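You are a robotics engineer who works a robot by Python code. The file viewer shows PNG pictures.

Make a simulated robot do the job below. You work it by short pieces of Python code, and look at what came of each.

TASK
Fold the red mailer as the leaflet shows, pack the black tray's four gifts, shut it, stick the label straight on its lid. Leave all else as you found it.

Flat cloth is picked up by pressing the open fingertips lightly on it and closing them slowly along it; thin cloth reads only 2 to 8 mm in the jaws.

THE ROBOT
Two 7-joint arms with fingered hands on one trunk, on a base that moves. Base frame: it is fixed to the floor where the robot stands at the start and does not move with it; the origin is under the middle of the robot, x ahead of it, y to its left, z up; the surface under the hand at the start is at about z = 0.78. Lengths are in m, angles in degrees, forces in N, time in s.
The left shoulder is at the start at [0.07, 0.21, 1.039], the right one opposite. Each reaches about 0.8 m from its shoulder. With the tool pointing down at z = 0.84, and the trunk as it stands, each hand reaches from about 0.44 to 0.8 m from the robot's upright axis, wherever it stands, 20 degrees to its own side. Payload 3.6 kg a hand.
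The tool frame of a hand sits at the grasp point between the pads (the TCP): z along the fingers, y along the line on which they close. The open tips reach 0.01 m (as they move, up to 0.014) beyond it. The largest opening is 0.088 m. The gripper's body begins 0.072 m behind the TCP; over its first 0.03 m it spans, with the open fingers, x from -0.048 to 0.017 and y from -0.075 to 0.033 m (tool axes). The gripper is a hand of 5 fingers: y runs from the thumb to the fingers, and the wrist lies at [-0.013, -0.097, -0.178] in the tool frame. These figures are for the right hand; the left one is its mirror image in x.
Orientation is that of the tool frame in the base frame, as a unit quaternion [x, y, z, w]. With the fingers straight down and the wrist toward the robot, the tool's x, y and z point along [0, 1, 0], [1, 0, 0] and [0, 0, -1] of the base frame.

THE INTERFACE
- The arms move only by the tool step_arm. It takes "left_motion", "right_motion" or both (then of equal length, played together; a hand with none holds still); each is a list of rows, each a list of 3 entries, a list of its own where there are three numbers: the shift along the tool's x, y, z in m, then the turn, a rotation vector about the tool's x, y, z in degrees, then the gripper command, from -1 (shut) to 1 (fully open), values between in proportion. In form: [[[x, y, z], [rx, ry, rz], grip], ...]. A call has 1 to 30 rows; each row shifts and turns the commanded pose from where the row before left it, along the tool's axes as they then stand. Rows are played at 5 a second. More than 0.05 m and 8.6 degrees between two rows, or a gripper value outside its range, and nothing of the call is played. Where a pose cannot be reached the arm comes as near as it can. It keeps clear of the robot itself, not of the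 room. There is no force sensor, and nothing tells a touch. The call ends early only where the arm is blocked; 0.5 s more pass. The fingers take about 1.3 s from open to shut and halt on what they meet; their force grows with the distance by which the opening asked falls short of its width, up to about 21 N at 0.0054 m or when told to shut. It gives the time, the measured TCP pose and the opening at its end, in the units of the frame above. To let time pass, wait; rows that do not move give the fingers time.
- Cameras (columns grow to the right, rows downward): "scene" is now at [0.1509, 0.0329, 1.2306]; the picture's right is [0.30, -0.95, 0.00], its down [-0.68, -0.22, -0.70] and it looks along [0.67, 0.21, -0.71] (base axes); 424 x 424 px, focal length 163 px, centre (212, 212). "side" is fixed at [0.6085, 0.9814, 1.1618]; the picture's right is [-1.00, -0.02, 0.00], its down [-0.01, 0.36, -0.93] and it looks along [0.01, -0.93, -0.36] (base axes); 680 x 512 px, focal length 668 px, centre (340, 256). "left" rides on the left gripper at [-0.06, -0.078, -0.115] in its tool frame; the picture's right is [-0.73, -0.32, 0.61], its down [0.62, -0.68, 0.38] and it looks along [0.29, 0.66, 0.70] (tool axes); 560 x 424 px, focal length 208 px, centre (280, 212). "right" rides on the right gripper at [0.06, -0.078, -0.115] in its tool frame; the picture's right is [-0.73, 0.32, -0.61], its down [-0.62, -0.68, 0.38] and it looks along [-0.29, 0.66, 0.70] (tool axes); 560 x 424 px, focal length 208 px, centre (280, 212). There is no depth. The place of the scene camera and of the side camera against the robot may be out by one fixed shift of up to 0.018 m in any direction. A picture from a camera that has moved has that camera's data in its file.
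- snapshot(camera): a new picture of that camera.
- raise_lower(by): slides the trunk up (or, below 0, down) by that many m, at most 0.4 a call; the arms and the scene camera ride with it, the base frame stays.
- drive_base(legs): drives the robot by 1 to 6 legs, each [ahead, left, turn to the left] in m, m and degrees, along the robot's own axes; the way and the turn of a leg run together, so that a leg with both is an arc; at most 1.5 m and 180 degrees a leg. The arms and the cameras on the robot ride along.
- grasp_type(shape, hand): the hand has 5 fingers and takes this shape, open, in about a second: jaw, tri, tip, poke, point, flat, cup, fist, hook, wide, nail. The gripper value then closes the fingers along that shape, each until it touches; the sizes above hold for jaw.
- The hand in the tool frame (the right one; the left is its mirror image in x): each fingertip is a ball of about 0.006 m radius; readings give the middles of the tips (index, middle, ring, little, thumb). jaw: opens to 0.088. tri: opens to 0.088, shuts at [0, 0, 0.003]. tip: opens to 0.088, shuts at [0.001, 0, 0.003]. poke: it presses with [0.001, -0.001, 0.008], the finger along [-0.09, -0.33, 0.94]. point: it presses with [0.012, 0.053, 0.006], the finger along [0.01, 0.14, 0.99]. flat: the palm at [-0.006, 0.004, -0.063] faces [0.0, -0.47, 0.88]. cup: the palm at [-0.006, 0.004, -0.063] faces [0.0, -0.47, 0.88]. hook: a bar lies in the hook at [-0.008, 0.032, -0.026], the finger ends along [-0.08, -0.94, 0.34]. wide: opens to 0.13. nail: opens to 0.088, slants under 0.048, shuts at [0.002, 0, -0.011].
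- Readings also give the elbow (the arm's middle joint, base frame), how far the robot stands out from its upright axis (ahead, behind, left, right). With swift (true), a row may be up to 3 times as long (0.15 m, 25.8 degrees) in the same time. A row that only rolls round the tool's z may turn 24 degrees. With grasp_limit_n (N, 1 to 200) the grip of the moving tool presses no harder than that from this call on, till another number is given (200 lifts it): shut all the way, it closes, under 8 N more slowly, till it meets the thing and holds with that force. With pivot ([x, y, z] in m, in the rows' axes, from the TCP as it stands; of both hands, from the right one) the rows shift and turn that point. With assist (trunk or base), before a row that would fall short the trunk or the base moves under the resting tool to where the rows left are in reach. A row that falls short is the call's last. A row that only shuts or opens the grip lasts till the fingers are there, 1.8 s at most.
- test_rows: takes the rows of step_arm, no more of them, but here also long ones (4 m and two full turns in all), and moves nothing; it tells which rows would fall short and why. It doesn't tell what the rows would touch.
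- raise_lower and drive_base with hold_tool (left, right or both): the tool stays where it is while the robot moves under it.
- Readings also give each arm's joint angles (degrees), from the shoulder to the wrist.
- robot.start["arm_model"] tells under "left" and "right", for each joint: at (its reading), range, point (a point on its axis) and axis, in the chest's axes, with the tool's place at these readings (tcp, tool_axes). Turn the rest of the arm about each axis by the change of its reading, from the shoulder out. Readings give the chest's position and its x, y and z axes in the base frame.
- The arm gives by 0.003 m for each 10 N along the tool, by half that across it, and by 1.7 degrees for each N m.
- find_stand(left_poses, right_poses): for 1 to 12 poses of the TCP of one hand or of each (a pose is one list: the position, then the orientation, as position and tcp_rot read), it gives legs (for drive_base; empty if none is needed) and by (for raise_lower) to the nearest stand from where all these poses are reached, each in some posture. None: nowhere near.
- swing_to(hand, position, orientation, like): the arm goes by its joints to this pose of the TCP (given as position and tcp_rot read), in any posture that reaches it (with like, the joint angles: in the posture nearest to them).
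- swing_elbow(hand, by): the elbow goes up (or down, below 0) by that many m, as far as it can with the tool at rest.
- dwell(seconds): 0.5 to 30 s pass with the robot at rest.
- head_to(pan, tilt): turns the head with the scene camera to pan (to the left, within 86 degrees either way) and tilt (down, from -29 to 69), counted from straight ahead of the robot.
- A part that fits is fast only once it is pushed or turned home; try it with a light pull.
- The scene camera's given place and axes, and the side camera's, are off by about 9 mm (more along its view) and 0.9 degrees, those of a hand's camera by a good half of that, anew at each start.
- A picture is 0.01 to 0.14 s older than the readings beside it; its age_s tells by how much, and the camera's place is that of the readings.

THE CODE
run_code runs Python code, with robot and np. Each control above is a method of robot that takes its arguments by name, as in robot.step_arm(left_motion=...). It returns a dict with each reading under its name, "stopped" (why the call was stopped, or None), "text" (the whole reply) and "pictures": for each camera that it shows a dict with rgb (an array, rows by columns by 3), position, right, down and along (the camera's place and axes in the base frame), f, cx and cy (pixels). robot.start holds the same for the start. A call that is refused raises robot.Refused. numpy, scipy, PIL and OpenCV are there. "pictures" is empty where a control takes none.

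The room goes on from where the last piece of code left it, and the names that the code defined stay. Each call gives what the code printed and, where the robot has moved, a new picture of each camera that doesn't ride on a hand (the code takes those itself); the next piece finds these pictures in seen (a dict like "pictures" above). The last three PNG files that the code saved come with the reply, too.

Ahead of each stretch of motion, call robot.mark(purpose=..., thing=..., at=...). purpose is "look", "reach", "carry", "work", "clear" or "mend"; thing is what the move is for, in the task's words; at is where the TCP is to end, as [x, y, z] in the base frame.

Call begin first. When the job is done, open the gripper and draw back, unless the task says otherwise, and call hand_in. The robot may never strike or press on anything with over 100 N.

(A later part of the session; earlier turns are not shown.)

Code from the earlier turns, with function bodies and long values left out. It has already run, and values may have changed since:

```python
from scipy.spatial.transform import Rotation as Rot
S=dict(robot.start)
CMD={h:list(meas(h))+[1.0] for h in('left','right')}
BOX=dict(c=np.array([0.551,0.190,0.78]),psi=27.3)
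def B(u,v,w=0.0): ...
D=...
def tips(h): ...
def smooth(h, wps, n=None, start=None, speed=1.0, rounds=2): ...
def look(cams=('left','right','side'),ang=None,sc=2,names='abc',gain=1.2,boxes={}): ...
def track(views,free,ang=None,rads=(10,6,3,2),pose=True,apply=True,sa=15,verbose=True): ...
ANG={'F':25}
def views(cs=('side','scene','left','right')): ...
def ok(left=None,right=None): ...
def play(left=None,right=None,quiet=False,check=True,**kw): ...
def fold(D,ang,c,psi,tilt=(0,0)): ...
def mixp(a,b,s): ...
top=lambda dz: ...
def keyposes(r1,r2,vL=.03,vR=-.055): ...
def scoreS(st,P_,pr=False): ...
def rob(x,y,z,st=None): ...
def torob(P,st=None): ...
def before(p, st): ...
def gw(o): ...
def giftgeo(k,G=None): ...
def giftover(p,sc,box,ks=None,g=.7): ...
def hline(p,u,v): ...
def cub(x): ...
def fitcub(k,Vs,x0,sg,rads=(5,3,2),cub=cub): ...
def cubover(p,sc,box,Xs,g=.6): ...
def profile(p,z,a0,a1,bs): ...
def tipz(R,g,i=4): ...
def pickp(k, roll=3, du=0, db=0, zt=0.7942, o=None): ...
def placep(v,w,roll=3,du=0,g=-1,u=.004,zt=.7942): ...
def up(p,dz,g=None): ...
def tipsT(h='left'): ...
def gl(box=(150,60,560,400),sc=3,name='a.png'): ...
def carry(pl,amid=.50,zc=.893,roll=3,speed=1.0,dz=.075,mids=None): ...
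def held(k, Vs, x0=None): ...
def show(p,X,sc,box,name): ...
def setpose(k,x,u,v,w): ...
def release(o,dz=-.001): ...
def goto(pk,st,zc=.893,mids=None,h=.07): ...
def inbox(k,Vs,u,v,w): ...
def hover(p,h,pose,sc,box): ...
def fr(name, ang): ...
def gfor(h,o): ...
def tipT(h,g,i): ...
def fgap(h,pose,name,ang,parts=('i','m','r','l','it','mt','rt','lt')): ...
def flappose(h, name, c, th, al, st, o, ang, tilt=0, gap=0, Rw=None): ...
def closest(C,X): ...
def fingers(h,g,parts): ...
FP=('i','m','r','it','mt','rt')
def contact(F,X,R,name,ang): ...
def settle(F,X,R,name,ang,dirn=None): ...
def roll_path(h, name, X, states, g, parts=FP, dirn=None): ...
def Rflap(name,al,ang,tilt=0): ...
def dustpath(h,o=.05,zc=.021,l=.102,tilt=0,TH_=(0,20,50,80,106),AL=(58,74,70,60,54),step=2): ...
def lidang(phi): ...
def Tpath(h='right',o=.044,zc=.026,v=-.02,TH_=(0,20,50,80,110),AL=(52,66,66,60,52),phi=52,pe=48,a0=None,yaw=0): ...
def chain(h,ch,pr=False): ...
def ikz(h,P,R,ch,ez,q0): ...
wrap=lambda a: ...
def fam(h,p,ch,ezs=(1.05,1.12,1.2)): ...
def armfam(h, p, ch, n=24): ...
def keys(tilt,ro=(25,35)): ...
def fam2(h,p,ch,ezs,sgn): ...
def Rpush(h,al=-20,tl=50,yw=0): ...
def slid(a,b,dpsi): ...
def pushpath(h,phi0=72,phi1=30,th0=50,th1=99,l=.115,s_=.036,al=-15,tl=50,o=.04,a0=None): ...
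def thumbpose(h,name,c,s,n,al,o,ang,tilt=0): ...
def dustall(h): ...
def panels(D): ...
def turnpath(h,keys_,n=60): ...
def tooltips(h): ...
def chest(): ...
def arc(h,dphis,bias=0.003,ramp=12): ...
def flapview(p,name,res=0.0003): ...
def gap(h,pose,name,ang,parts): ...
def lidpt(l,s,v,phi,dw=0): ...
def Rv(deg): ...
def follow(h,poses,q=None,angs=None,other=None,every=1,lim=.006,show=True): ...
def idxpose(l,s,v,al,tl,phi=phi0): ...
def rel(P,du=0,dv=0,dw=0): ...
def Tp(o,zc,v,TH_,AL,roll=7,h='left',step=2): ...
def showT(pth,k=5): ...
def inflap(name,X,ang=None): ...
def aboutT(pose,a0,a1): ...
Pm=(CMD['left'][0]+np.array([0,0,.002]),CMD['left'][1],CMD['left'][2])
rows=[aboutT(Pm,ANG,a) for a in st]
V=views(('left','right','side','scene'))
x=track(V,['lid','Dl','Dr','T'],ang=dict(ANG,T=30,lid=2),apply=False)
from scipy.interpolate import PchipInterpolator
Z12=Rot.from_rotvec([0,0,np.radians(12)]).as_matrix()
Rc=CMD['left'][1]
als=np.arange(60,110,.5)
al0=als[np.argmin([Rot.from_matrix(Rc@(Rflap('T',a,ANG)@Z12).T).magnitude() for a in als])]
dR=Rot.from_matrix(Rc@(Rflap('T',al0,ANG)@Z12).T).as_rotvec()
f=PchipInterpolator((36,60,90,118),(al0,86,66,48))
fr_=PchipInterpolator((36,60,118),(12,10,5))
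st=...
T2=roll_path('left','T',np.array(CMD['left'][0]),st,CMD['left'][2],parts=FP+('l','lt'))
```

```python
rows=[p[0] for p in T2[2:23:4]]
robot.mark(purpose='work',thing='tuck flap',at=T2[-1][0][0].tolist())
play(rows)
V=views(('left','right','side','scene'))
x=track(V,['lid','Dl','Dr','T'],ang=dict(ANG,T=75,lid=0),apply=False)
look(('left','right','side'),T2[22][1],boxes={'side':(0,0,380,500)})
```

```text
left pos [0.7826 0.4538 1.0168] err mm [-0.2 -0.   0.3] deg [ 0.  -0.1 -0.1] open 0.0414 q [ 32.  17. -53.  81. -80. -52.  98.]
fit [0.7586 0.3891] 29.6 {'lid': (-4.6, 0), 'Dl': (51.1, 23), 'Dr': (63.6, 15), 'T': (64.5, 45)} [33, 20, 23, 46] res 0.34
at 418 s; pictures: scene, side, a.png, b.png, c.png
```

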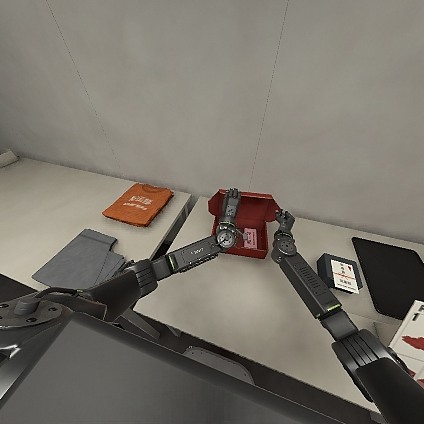

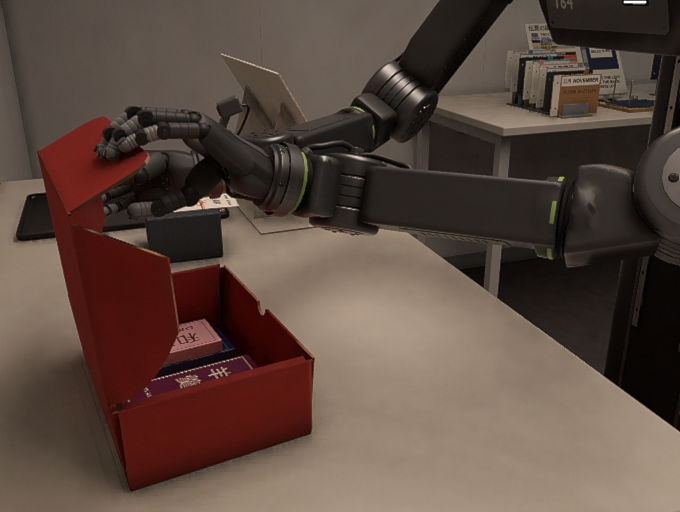

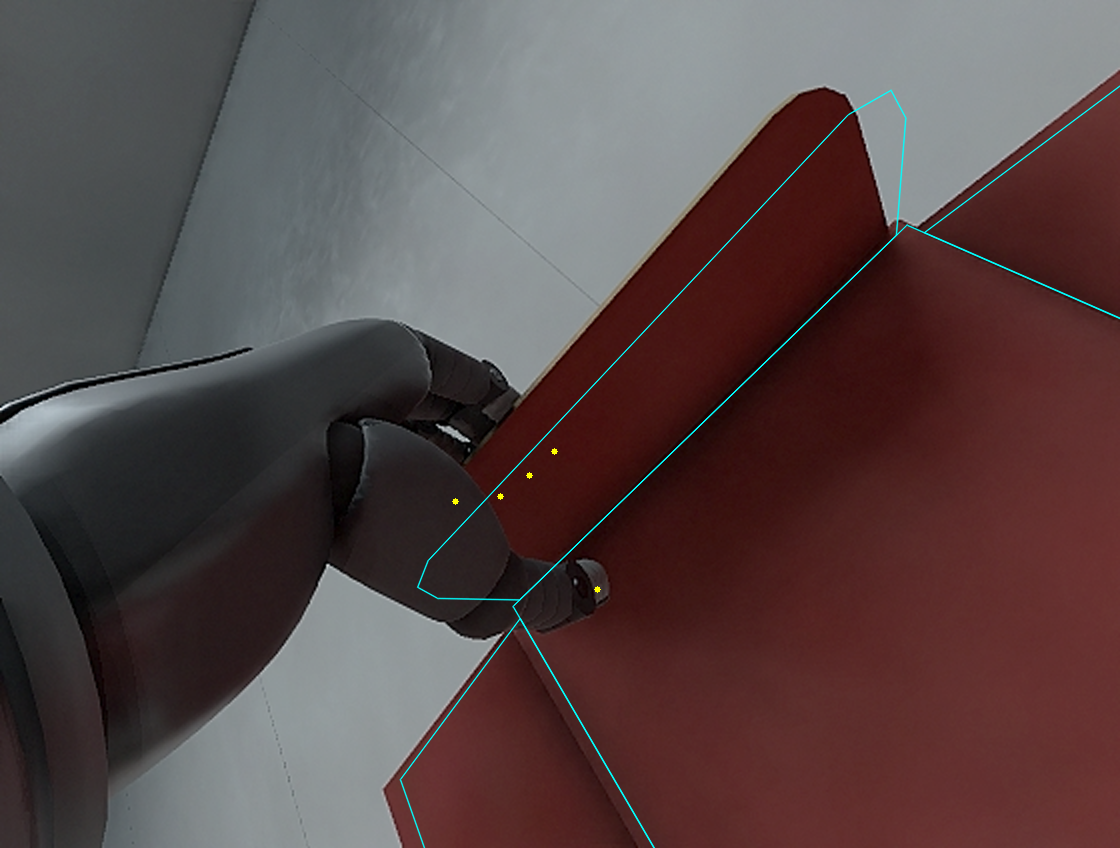

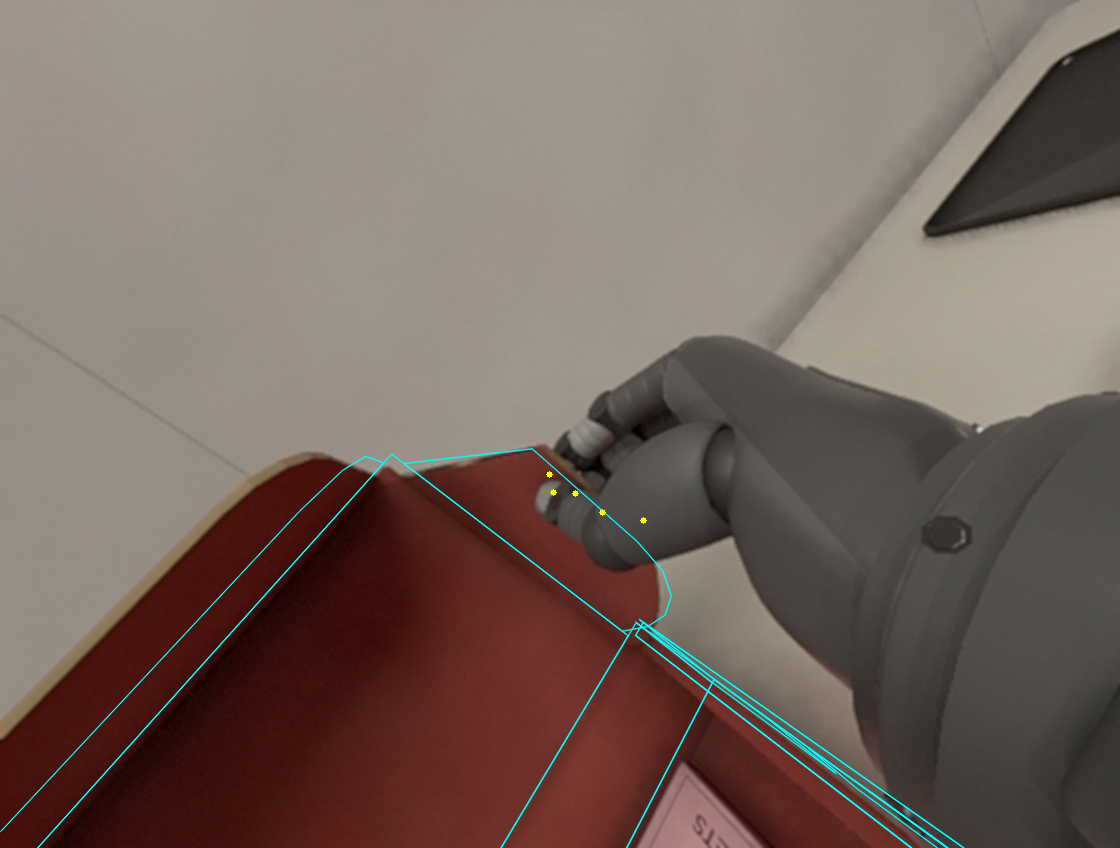

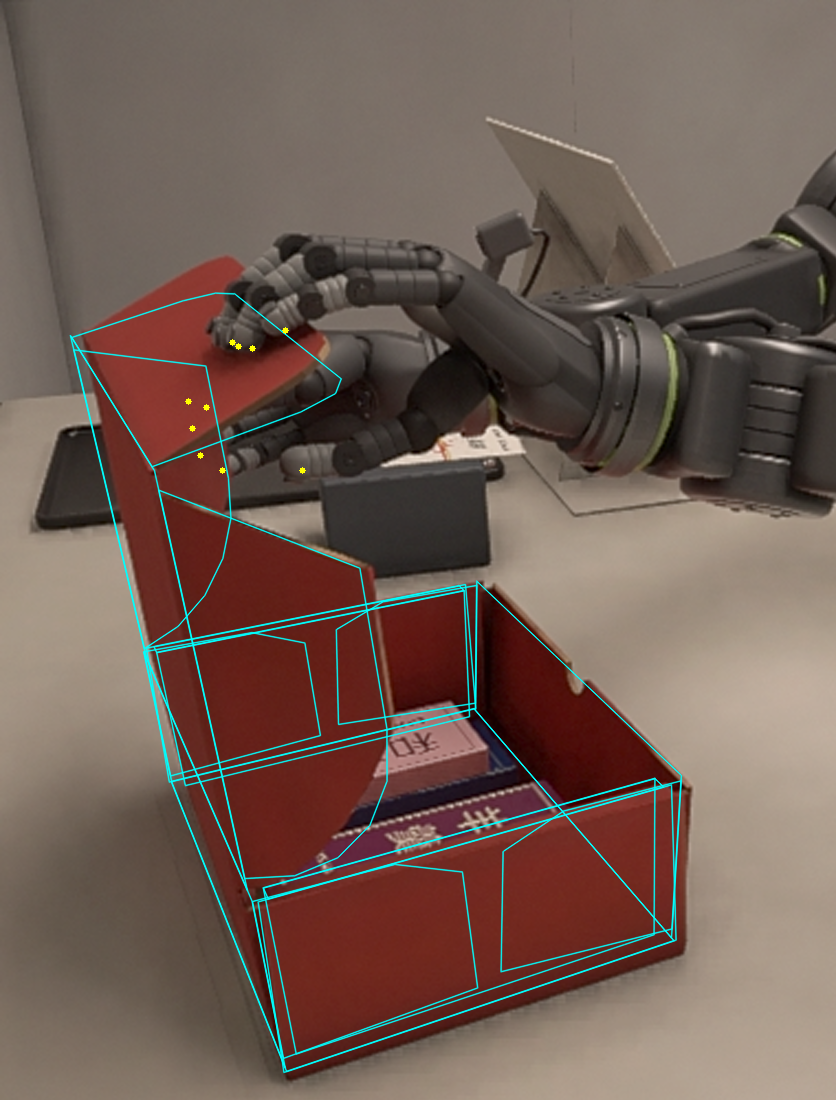

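```python
BOX['c'][:2]=(0.769,0.3932);BOX['psi']=29.8
x=track(V,['lid','Dl','Dr','T'],ang=dict(ANG,T=65,lid=-1,Dl=50,Dr=62),rads=(5,3,2),apply=True)
vh=(B(0,1,0)-B(0,0,0));uh=(B(1,0,0)-B(0,0,0));phi0=92-ANG['lid']
print(inflap('T',tips('left')).round(4), tooltips('left').round(4))
look(('left','right','side'),ANG,boxes={'side':(0,60,260,320)})
```

```text
fit [0.759  0.3893] 29.6 {'lid': (-4.5, 0), 'Dl': (50.7, 24), 'Dr': (63.5, 15), 'T': (64.5, 45)} [33, 20, 21, 45] res 0.34
[[ 0.0354  0.0449  0.0013]
 [ 0.0496  0.0449 -0.0001]
 [ 0.0636  0.048  -0.0002]
 [ 0.0753  0.0603 -0.0017]
 [ 0.0474  0.0332  0.0523]] [[-0.0051  0.0279  0.0029]
 [ 0.0091  0.0272  0.0033]
 [ 0.0231  0.0261  0.0005]
 [ 0.0354  0.0287 -0.011 ]
 [-0.0006 -0.0256  0.0022]]
at 418 s; pictures: a.png, b.png, c.png
```

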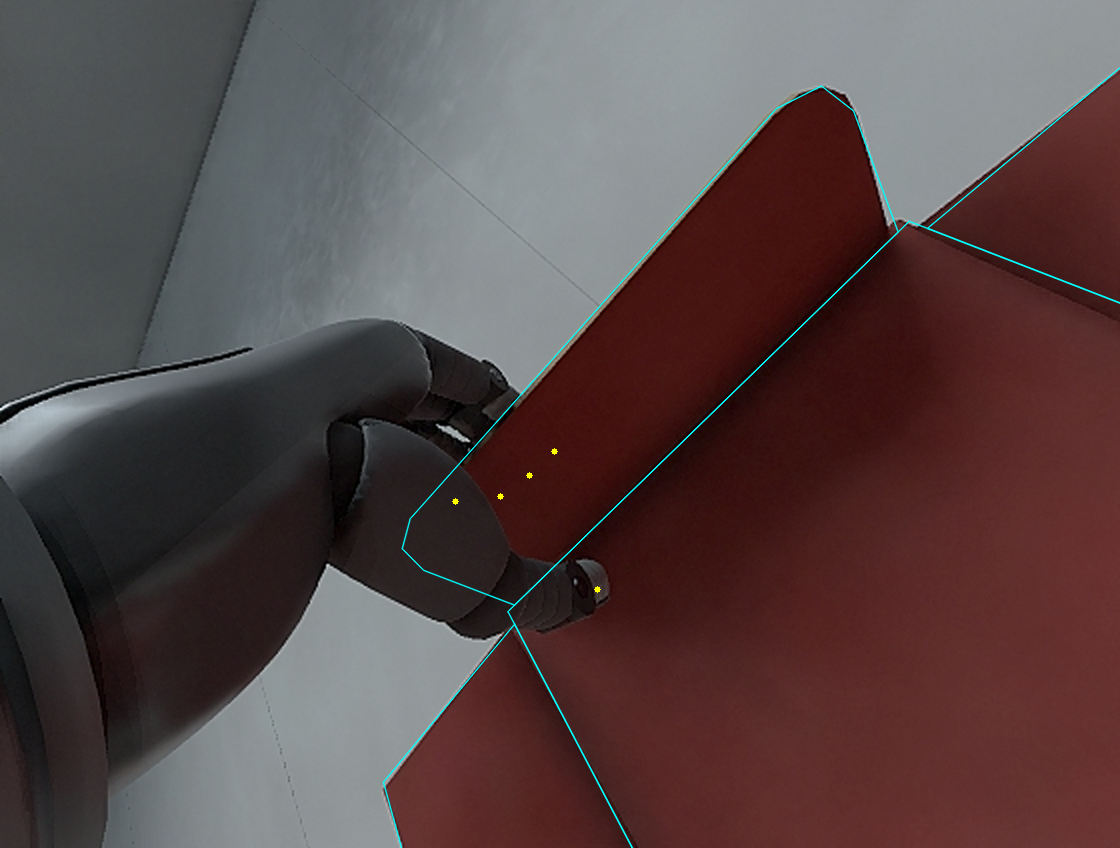

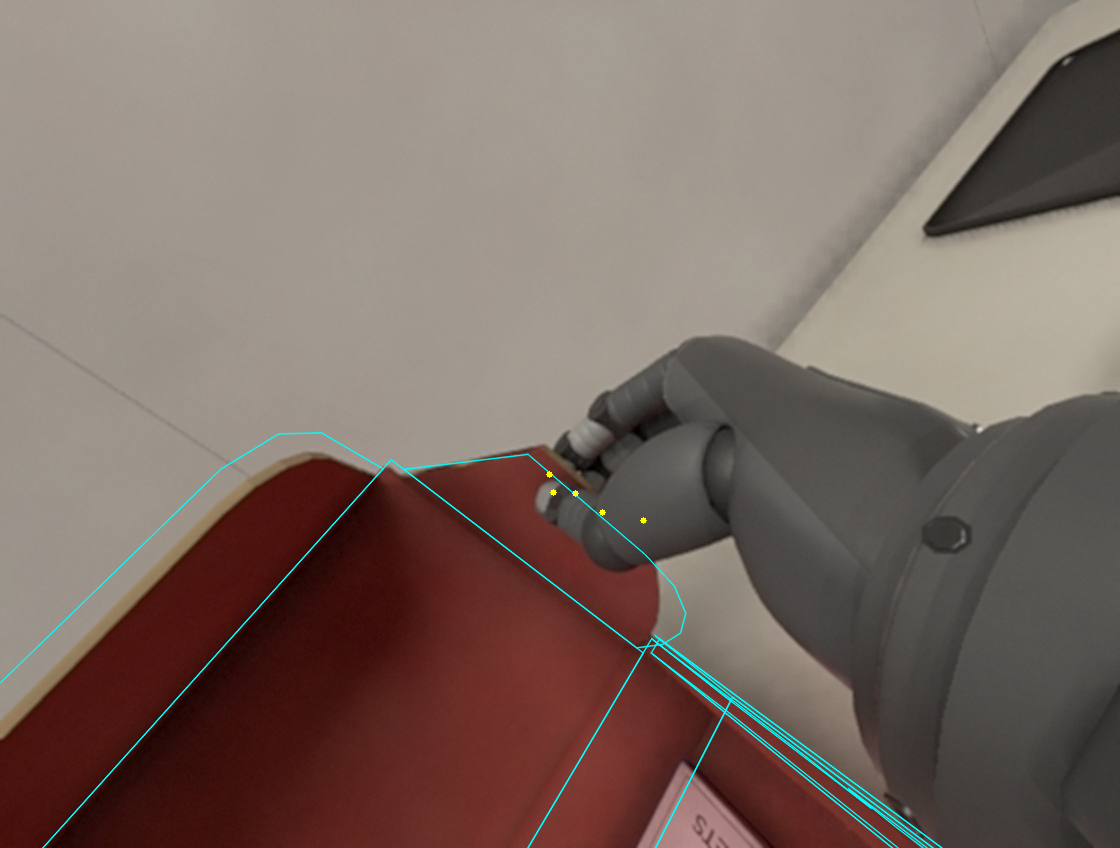

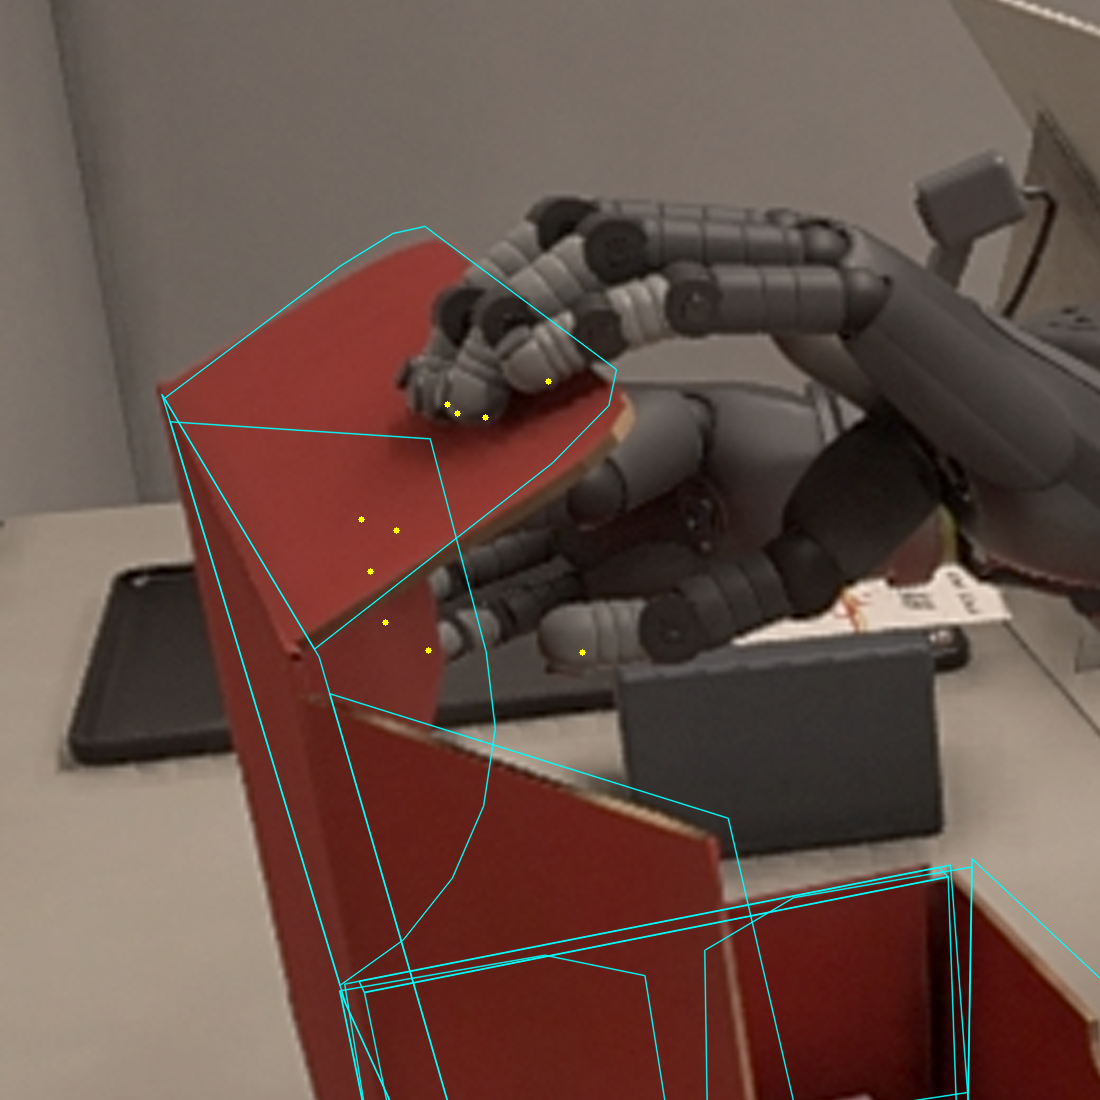

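```python
BOX['c'][:2]=(0.7725,0.3938);BOX['psi']=30.2;ANG.update(lid=-1,T=80,Dl=50,Dr=62)
vh=(B(0,1,0)-B(0,0,0));uh=(B(1,0,0)-B(0,0,0));phi0=92-ANG['lid']
f=PchipInterpolator((80,100,128),(float(PchipInterpolator((36,60,90,118),(91,86,66,48))(80)),61,50))
st=[(dict(ANG,T=t),Rflap('T',f(t),ANG)@Rot.from_rotvec([0,0,np.radians(np.interp(t,(80,128),(8.5,4)))]).as_matrix()) for t in np.arange(80,128.1,2)]
T3_=roll_path('left','T',np.array(CMD['left'][0]),st,CMD['left'][2],parts=FP+('l','lt'));showT(T3_,6)
fo=[p[0] for p in T3_[4::4]];e=fo[-1]
Z180=np.diag([-1.,-1,1])
def Rrev(al,tl): return Rpush('left',al,tl)@Z180
def pinpose(h,R,l,s,ang,g,n=-.0015):
    P,s0,n0,_=fr('Dl' if h=='left' else 'Dr',ang);return (P(l)+s0*s+n0*n-R@[0,0,.003],R,g)
aR=dict(ANG,T=55)
RL=Rrev(62,5);PL_=pinpose('left',RL,.105,.05,dict(ANG,Dl=57),gfor('left',.05));pre=(PL_[0]-RL[:,2]*.045,RL,PL_[2])
wL=smooth('left',[(rel(e[0],-.018,0,.025),e[1],e[2]),(rel(e[0],-.055,.025,.035),e[1],e[2]),(B(-.035,.14,.205),mixp(e,pre,.55)[1],pre[2]),pre],start=e)
q=follow('left',fo,None,[p[1] for p in T3_[4::4]],other=tuple(CMD['right']),lim=.004,every=2)
q=follow('left',wL+[PL_],q,aR,other=tuple(CMD['right']),lim=.008,every=2);print(len(wL),ok(fo+wL))
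```

```text
80 [0.039 0.047 0.233] it s_f 0.046 thumb s,n 0.053 0.040 gaps [np.float64(27.9), np.float64(-0.0), np.float64(2.2), np.float64(3.9), np.float64(6.7)]
92 [0.035 0.046 0.225] it s_f 0.044 thumb s,n 0.067 0.035 gaps [np.float64(20.3), np.float64(-0.0), np.float64(1.5), np.float64(3.7), np.float64(10.5)]
104 [0.034 0.046 0.218] it s_f 0.042 thumb s,n 0.078 0.026 gaps [np.float64(14.6), np.float64(-0.0), np.float64(0.8), np.float64(3.3), np.float64(13.0)]
116 [0.034 0.046 0.211] it s_f 0.040 thumb s,n 0.085 0.014 gaps [np.float64(10.8), np.float64(-0.0), np.float64(0.2), np.float64(2.8), np.float64(14.4)]
128 [0.037 0.045 0.205] mt s_f 0.037 thumb s,n 0.088 0.000 gaps [np.float64(9.4), np.float64(0.2), np.float64(-0.0), np.float64(2.6), np.float64(15.3)]
0 [0.036 0.046 0.228] [ 31  18 -52  85 -68 -51  89]  {} ['T~it 1']
2 [0.034 0.046 0.218] [ 31  17 -50  89 -54 -52  78]  {} ['T~it 1']
4 [0.035 0.045 0.209] [ 32  17 -49  89 -44 -54  72]  {} ['T~it 1']
5 [0.037 0.045 0.205] [ 33  16 -49  89 -41 -55  71]  {} ['T~mt 1']
0 [0.011 0.051 0.232] [ 26  14 -41  99 -40 -56  59]  {} ['T~m 4']
2 [-0.02   0.083  0.233] [ 20  25 -42 109 -42 -51  57]  {} []
4 [-0.026  0.103  0.224] [ 18  33 -43 109 -49 -38  59]  {} []
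6 [-0.03   0.121  0.214] [ 16  40 -42 107 -64 -25  66]  {} []
8 [-0.029  0.137  0.206] [ 19  47 -47 102 -95 -20  91]  {} []
10 [-0.021  0.149  0.199] [  34   54  -65   96 -119  -25  114]  {} []
12 [-0.007  0.157  0.192] [  48   56  -81   87 -139  -31  127]  {} []
14 [0.006 0.166 0.186] [  70   53 -109   78 -139  -41  126]  {} []
15 [0.046 0.145 0.182] [  71   44 -111   66 -139  -44  131]  {} []
15 OK
at 418 s; pictures: scene, side
```

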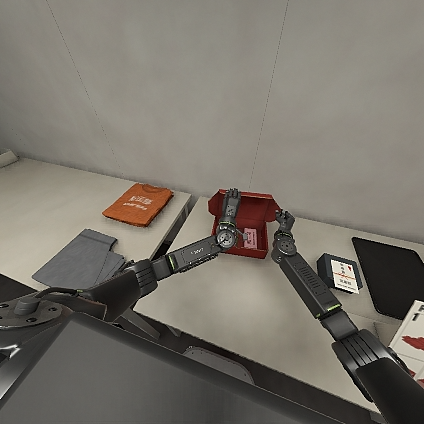

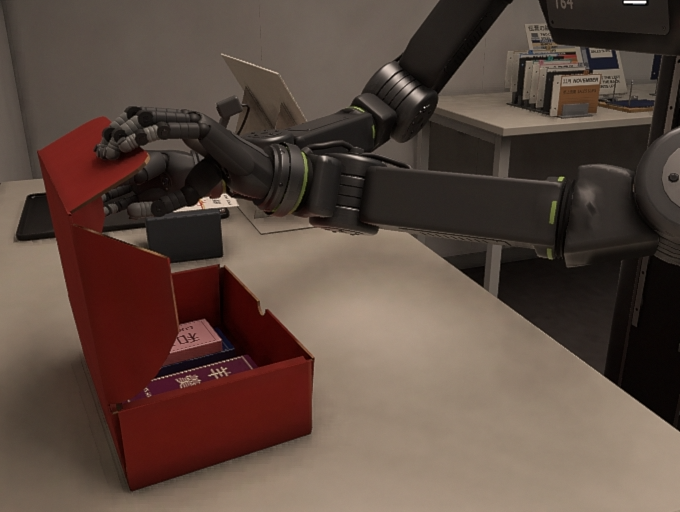

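```python
def chain(h,R0f,l,s,al0,al1,tl0,rot,th0,phi1=48,n1=5,n2=8):
    out=[];an=[]
    for t in np.linspace(0,1,n1+1):
        a=dict(ANG,T=55,Dl=th0+(99-th0)*t,Dr=th0+(99-th0)*t);out.append(pinpose(h,R0f(al0+(al1-al0)*t,tl0),l,s,a,-1 if h=='right' else -.9));an.append(a)
    R=out[-1][1]
    for t in np.linspace(0,1,n2+1)[1:]:
        a=dict(an[n1],lid=ANG['lid']+(92-phi1-ANG['lid'])*t);out.append(pinpose(h,Rv(rot*t)@R,l,s,a,out[-1][2]));an.append(a)
    return out,an
cR,an=chain('right',lambda a,t:Rpush('right',a,t),.11,.054,53,78,5,4,60)
follow('right',cR,None,an,every=3,lim=.004)
for tl,rot in((5,5),(20,15),(30,25)):
    print(tl,rot);cL,an=chain('left',Rrev,.105,.05,60,78,tl,rot,60)
    follow('left',cL,q,an,other=cR,every=3,lim=.006)
```

```text
0 [ 0.042 -0.145  0.187] [ 32  21 -45  73 127  24  -1]  {} ['Dr~tht -2']
3 [ 0.034 -0.124  0.188] [ 29  12 -45  75 124  44  -7]  {} ['Dr~tht -2']
6 [ 0.023 -0.109  0.183] [ 28   5 -45  72 117  56  -5]  {} ['Dr~tht -2']
9 [-0.006 -0.109  0.161] [ 23   6 -44  74 111  56   0]  {} ['Dr~tht -2']
12 [-0.027 -0.109  0.132] [ 19   6 -45  72 104  56   7]  {} ['Dr~it -2']
13 [-0.032 -0.109  0.121] [ 19   6 -45  70 101  56  11]  {} ['eFr~lt 2', 'Sr~l 2', 'Rr~lt 1', 'Ir~lt 2', 'Dr~it -2']
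5 5
0 [0.045 0.143 0.182] [  72   43 -114   64 -139  -47  132]  {} ['Dl~it 1']
3 [0.037 0.123 0.183] [  65   46 -101   78 -125  -30  112]  {} ['Dl~it 1']
6 [0.027 0.109 0.178] [  52   46  -85   84 -109  -20   87]  {} ['Dl~rt 0']
9 [-0.001  0.109  0.158] [  47   47  -83   87 -107  -24   80]  {} ['Dl~it 0']
12 [-0.021  0.109  0.13 ] [  43   46  -84   85 -109  -29   78]  {} ['Dl~it 0']
13 [-0.026  0.109  0.12 ] [  42   45  -85   84 -110  -31   78]  {'table': [0.046, 0.089]} ['Dl~it 0']
20 15
0 [0.045 0.143 0.183] [  84   42 -127   69 -142  -39  149]  {} ['Dl~it 1']
3 [0.038 0.123 0.183] [  76   47 -111   81 -132  -19  134]  {} ['Dl~it 1']
6 [0.027 0.109 0.179] [  51   47  -76   88 -133   -1  118]  {} ['Dl~it -0']
9 [-0.     0.109  0.158] [  35   45  -61   91 -139   -2  109]  {} ['Dl~it -0']
12 [-0.021  0.109  0.13 ] [  27   43  -57   90 -139   -8   98]  {} ['Dl~it -0']
13 [-0.026  0.109  0.12 ] [  25   42  -57   88 -139  -11   96]  {} ['Dl~it -0']
30 25
0 [0.045 0.142 0.184] [  93   38 -137   68 -143  -39  163]  {} ['Dl~it 1']
3 [0.038 0.123 0.184] [  89   43 -127   81 -133  -18  151]  {} ['Dl~it 0']
6 [0.027 0.109 0.179] [  66   48  -93   89 -137    1  138]  {} ['Dl~it -0']
9 [-0.     0.109  0.158] [  39   47  -64   93 -139    4  114]  {} ['Dl~it -0']
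12 [-0.021  0.109  0.131] [  25   42  -54   91 -139   -4   97]  {} ['Dl~it -0']
13 [-0.026  0.109  0.12 ] [  24   41  -54   89 -139   -8   93]  {} ['Dl~it -0']
at 418 s; pictures: none, as the robot has not moved
```

```python
robot.mark(purpose='work',thing='tuck flap',at=e[0].tolist())
play(fo)
look(('side',),dict(ANG,T=116),names='c',boxes={'side':(0,60,380,500)})
RL=Rrev(66,2);PL_=pinpose('left',RL,.105,.05,dict(ANG,Dl=55),gfor('left',.05));pre=(PL_[0]-RL[:,2]*.045,RL,PL_[2])
wL=smooth('left',[(rel(e[0],-.018,0,.025),e[1],e[2]),(rel(e[0],-.055,.025,.035),e[1],e[2]),(B(-.035,.14,.205),mixp(e,pre,.55)[1],pre[2]),pre])
robot.mark(purpose='reach',thing='left dust flap',at=pre[0].tolist())
play(wL)
ANG['T']=55
V=views(('left','right','side','scene'))
x=track(V,['lid','Dl','Dr','T'],apply=False)
look(('left','right'),ANG)
```

```text
left pos [0.7807 0.4493 0.9911] err mm [-0.9 -2.   2.2] deg [-0.1 -0.5  0. ] open 0.0398 q [ 31.  15. -46.  90. -42. -54.  69.]
left pos [0.6963 0.5395 0.9664] err mm [ 1.4  0.8 -0.7] deg [-0.1 -0.1 -0.2] open 0.0496 q [  54.   54.  -88.   80. -148.  -35.  125.]
fit [0.7723 0.3962] 28.2 {'lid': (-1.5, 0), 'Dl': (51.9, 12), 'Dr': (61.9, 47), 'T': (56.5, 32)} [36, 12, 45, 57] res 0.47
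at 423 s; pictures: scene, side, c.png, a.png, b.png
```

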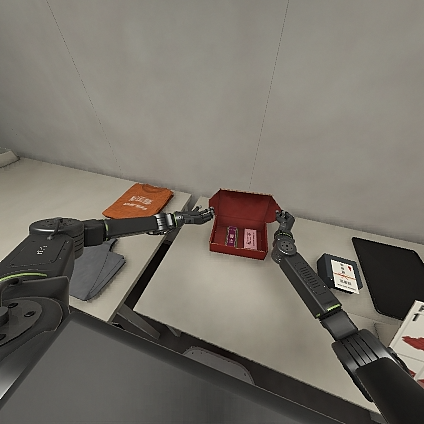

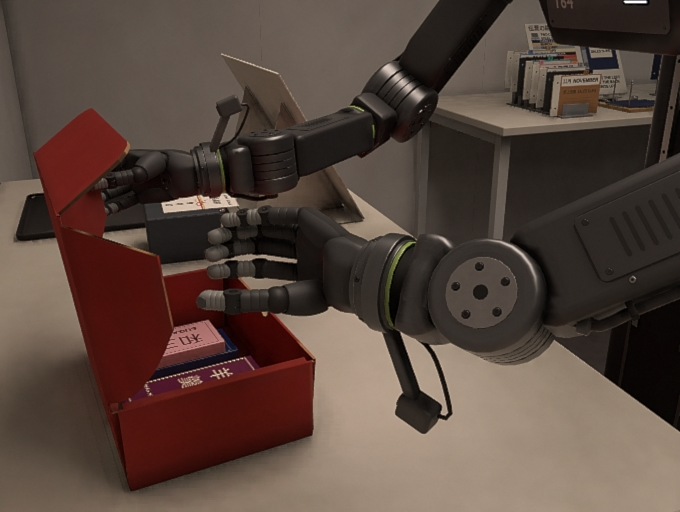

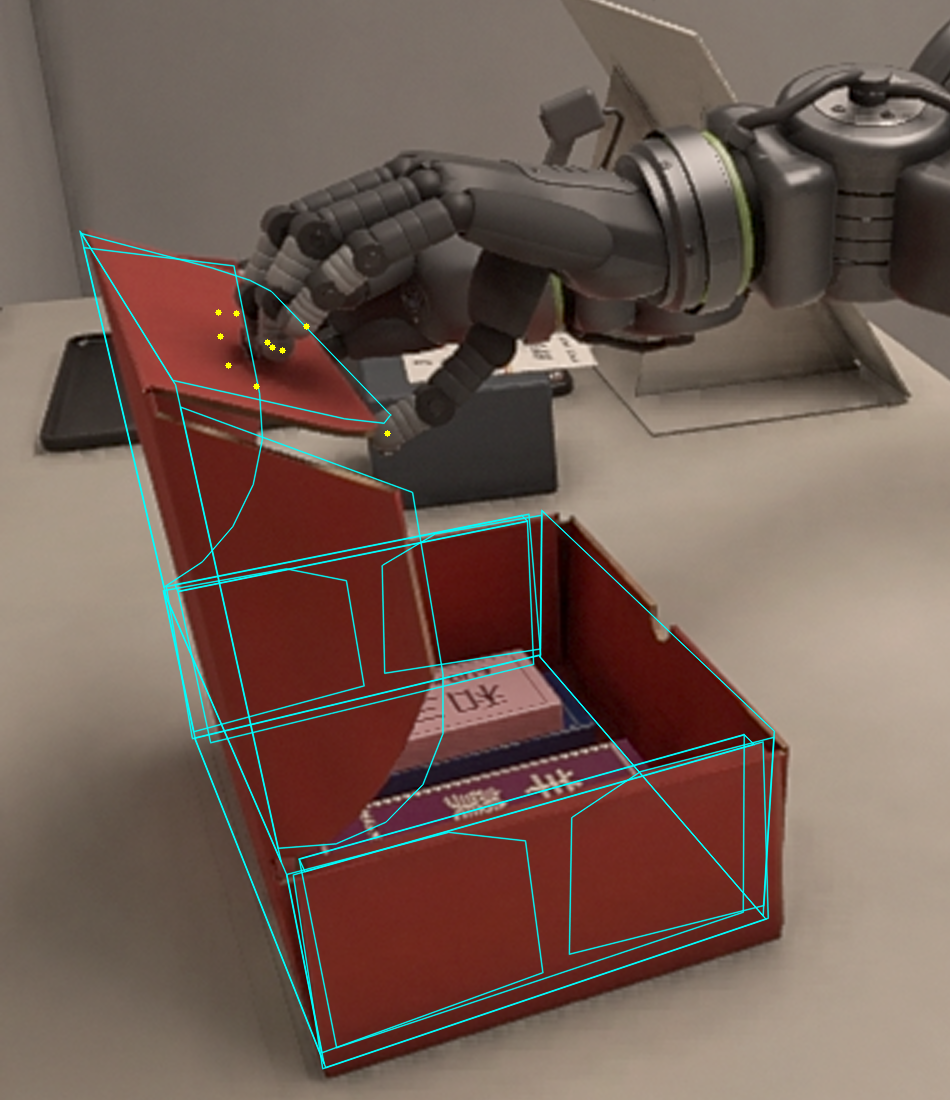

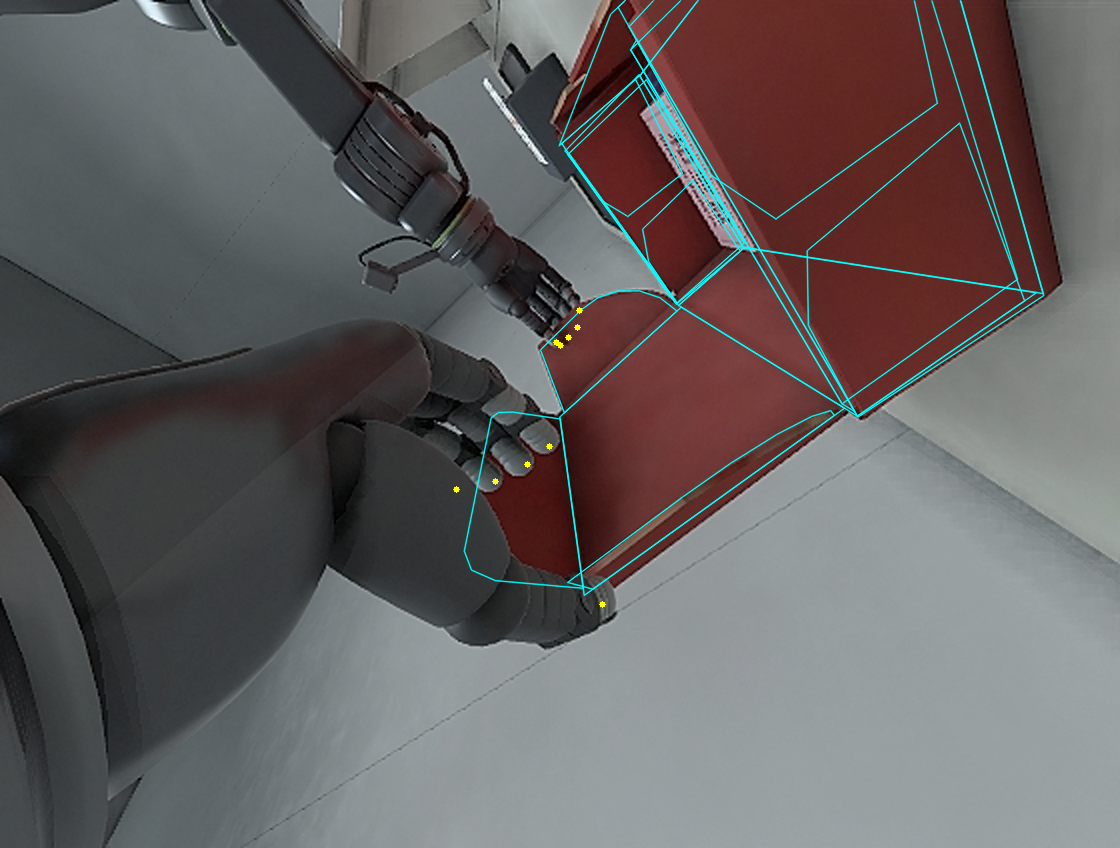

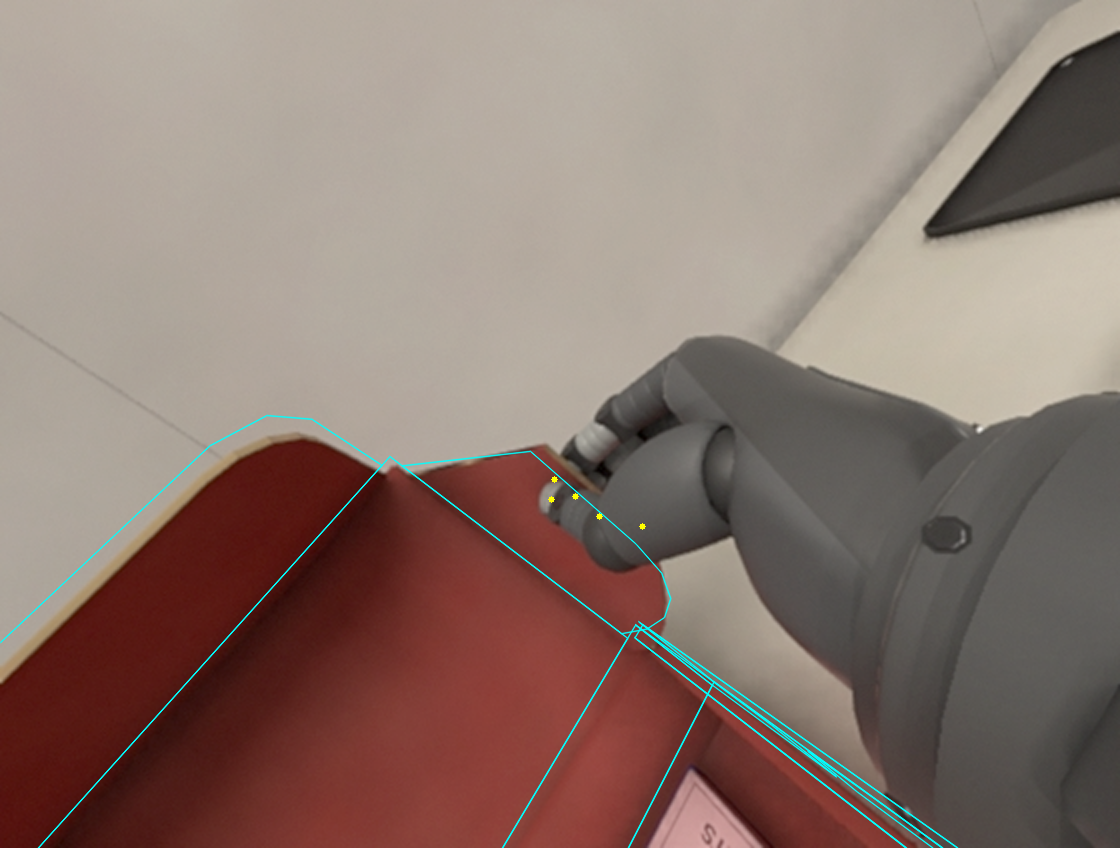

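```python
BOX['c'][:2]=(0.769,0.396);BOX['psi']=28.2
x=track(V,['lid','Dl','Dr','T'],ang=dict(ANG,lid=-2,T=58,Dl=52,Dr=61),rads=(6,4,3,2),apply=True)
vh=(B(0,1,0)-B(0,0,0));uh=(B(1,0,0)-B(0,0,0));phi0=92-ANG['lid']
print(inflap('Dr',tips('right')).round(4));print(inflap('Dl',tips('left')).round(4))
look(('left','right','side'),ANG,boxes={'side':(0,60,380,500)})
```

```text
fit [0.7695 0.3947] 28.0 {'lid': (-2.6, 0), 'Dl': (52.1, 12), 'Dr': (64.3, 41), 'T': (57.3, 32)} [33, 13, 39, 60] res 0.45
[[ 0.1115  0.0528 -0.0097]
 [ 0.0997  0.0526 -0.0103]
 [ 0.0861  0.053  -0.0105]
 [ 0.0725  0.0642 -0.0127]
 [ 0.1104  0.0563  0.0002]]
[[ 0.0965  0.0869  0.0462]
 [ 0.1091  0.0869  0.047 ]
 [ 0.1235  0.091   0.0491]
 [ 0.1351  0.101   0.0534]
 [ 0.1021  0.1059 -0.0141]]
at 423 s; pictures: a.png, b.png, c.png
```

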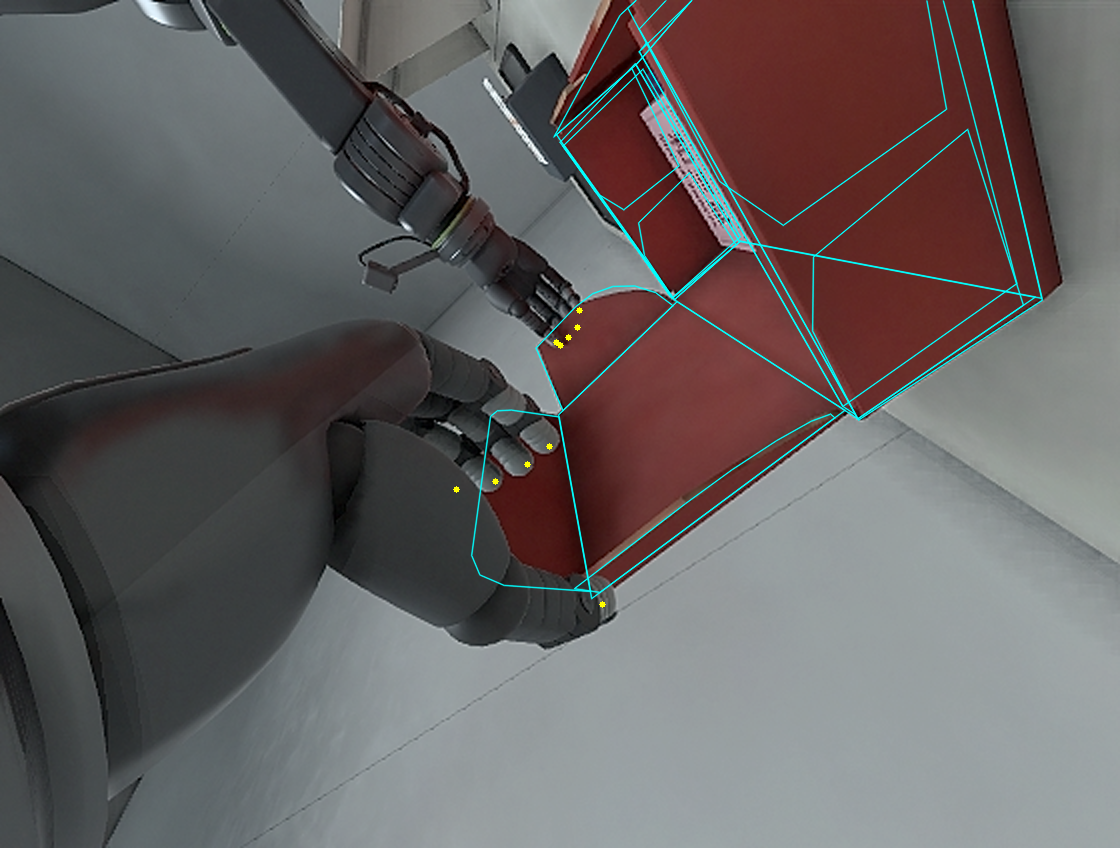

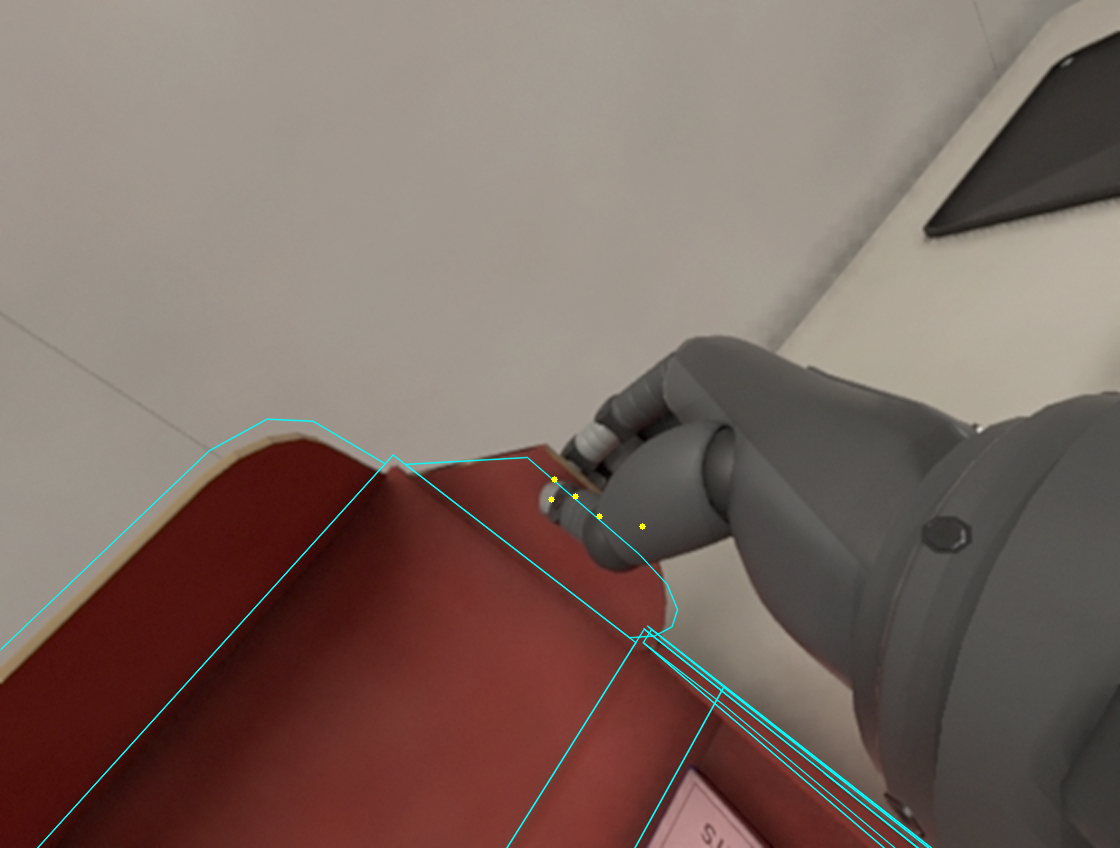

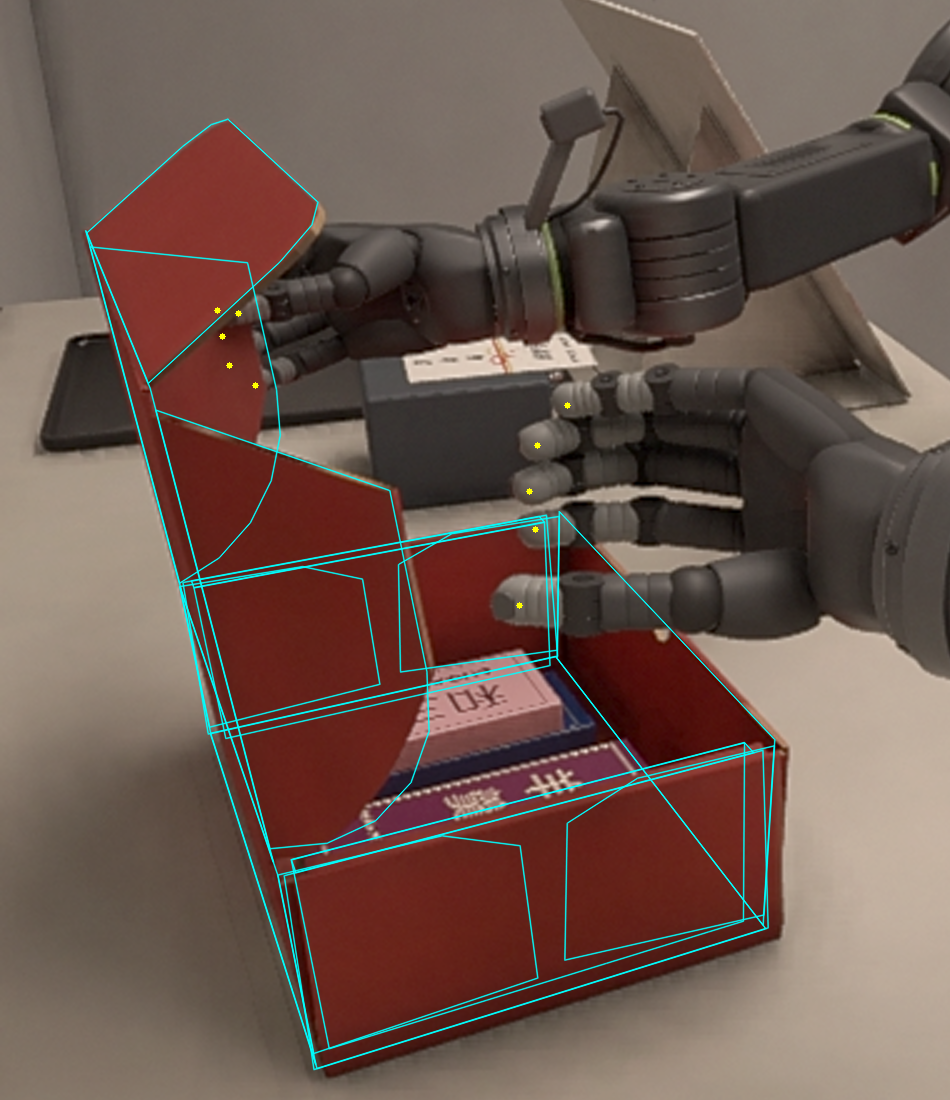

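```python
RL=Rrev(66,2);PL_=pinpose('left',RL,.105,.049,dict(ANG,Dl=57),gfor('left',.045))
c0=tuple(CMD['left']);rows=[mixp(c0,PL_,s) for s in(.4,.8)]+[(PL_[0],RL,gfor('left',.03)),(PL_[0],RL,-.9),(PL_[0],RL,-1.)]
follow('left',rows[:3],None,ANG,lim=.008)
robot.mark(purpose='reach',thing='left dust flap',at=PL_[0].tolist())
play(rows)
V=views(('left','right','side','scene'))
x=track(V,['lid','Dl','Dr','T'],ang=dict(ANG,Dl=58),rads=(8,5,3,2),apply=True)
vh=(B(0,1,0)-B(0,0,0));uh=(B(1,0,0)-B(0,0,0));phi0=92-ANG['lid']
print(inflap('Dr',tips('right')).round(4));print(inflap('Dl',tips('left')).round(4))
look(('left','right','side'),ANG,boxes={'side':(0,60,380,500)})
```

```text
0 [0.021 0.155 0.183] [  64   50 -101   74 -139  -40  123]  {} []
1 [0.04  0.148 0.183] [  66   45 -104   67 -139  -43  126]  {} []
2 [0.05  0.144 0.183] [  67   43 -106   64 -139  -44  128]  {} ['Dl~th 4']
left pos [0.7448 0.5447 0.9687] err mm [-0.9 -0.5  2.3] deg [-0.  0. -0.] open 0.0055 q [  65.   44. -101.   65. -144.  -42.  130.]
fit [0.7734 0.3972] 28.1 {'lid': (-0.6, 0), 'Dl': (63.0, 7), 'Dr': (61.4, 49), 'T': (56.1, 33)} [38, 14, 44, 46] res 0.43
[[ 0.1126  0.0547 -0.0068]
 [ 0.1007  0.0549 -0.0073]
 [ 0.0872  0.0557 -0.0073]
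 [ 0.0729  0.0676 -0.0088]
 [ 0.1115  0.0598  0.002 ]]
[[ 0.0977  0.0508  0.0002]
 [ 0.1171  0.0513  0.0007]
 [ 0.1313  0.0525  0.0004]
 [ 0.1442  0.063   0.0022]
 [ 0.1062  0.0537 -0.0092]]
at 426 s; pictures: scene, side, a.png, b.png, c.png
```

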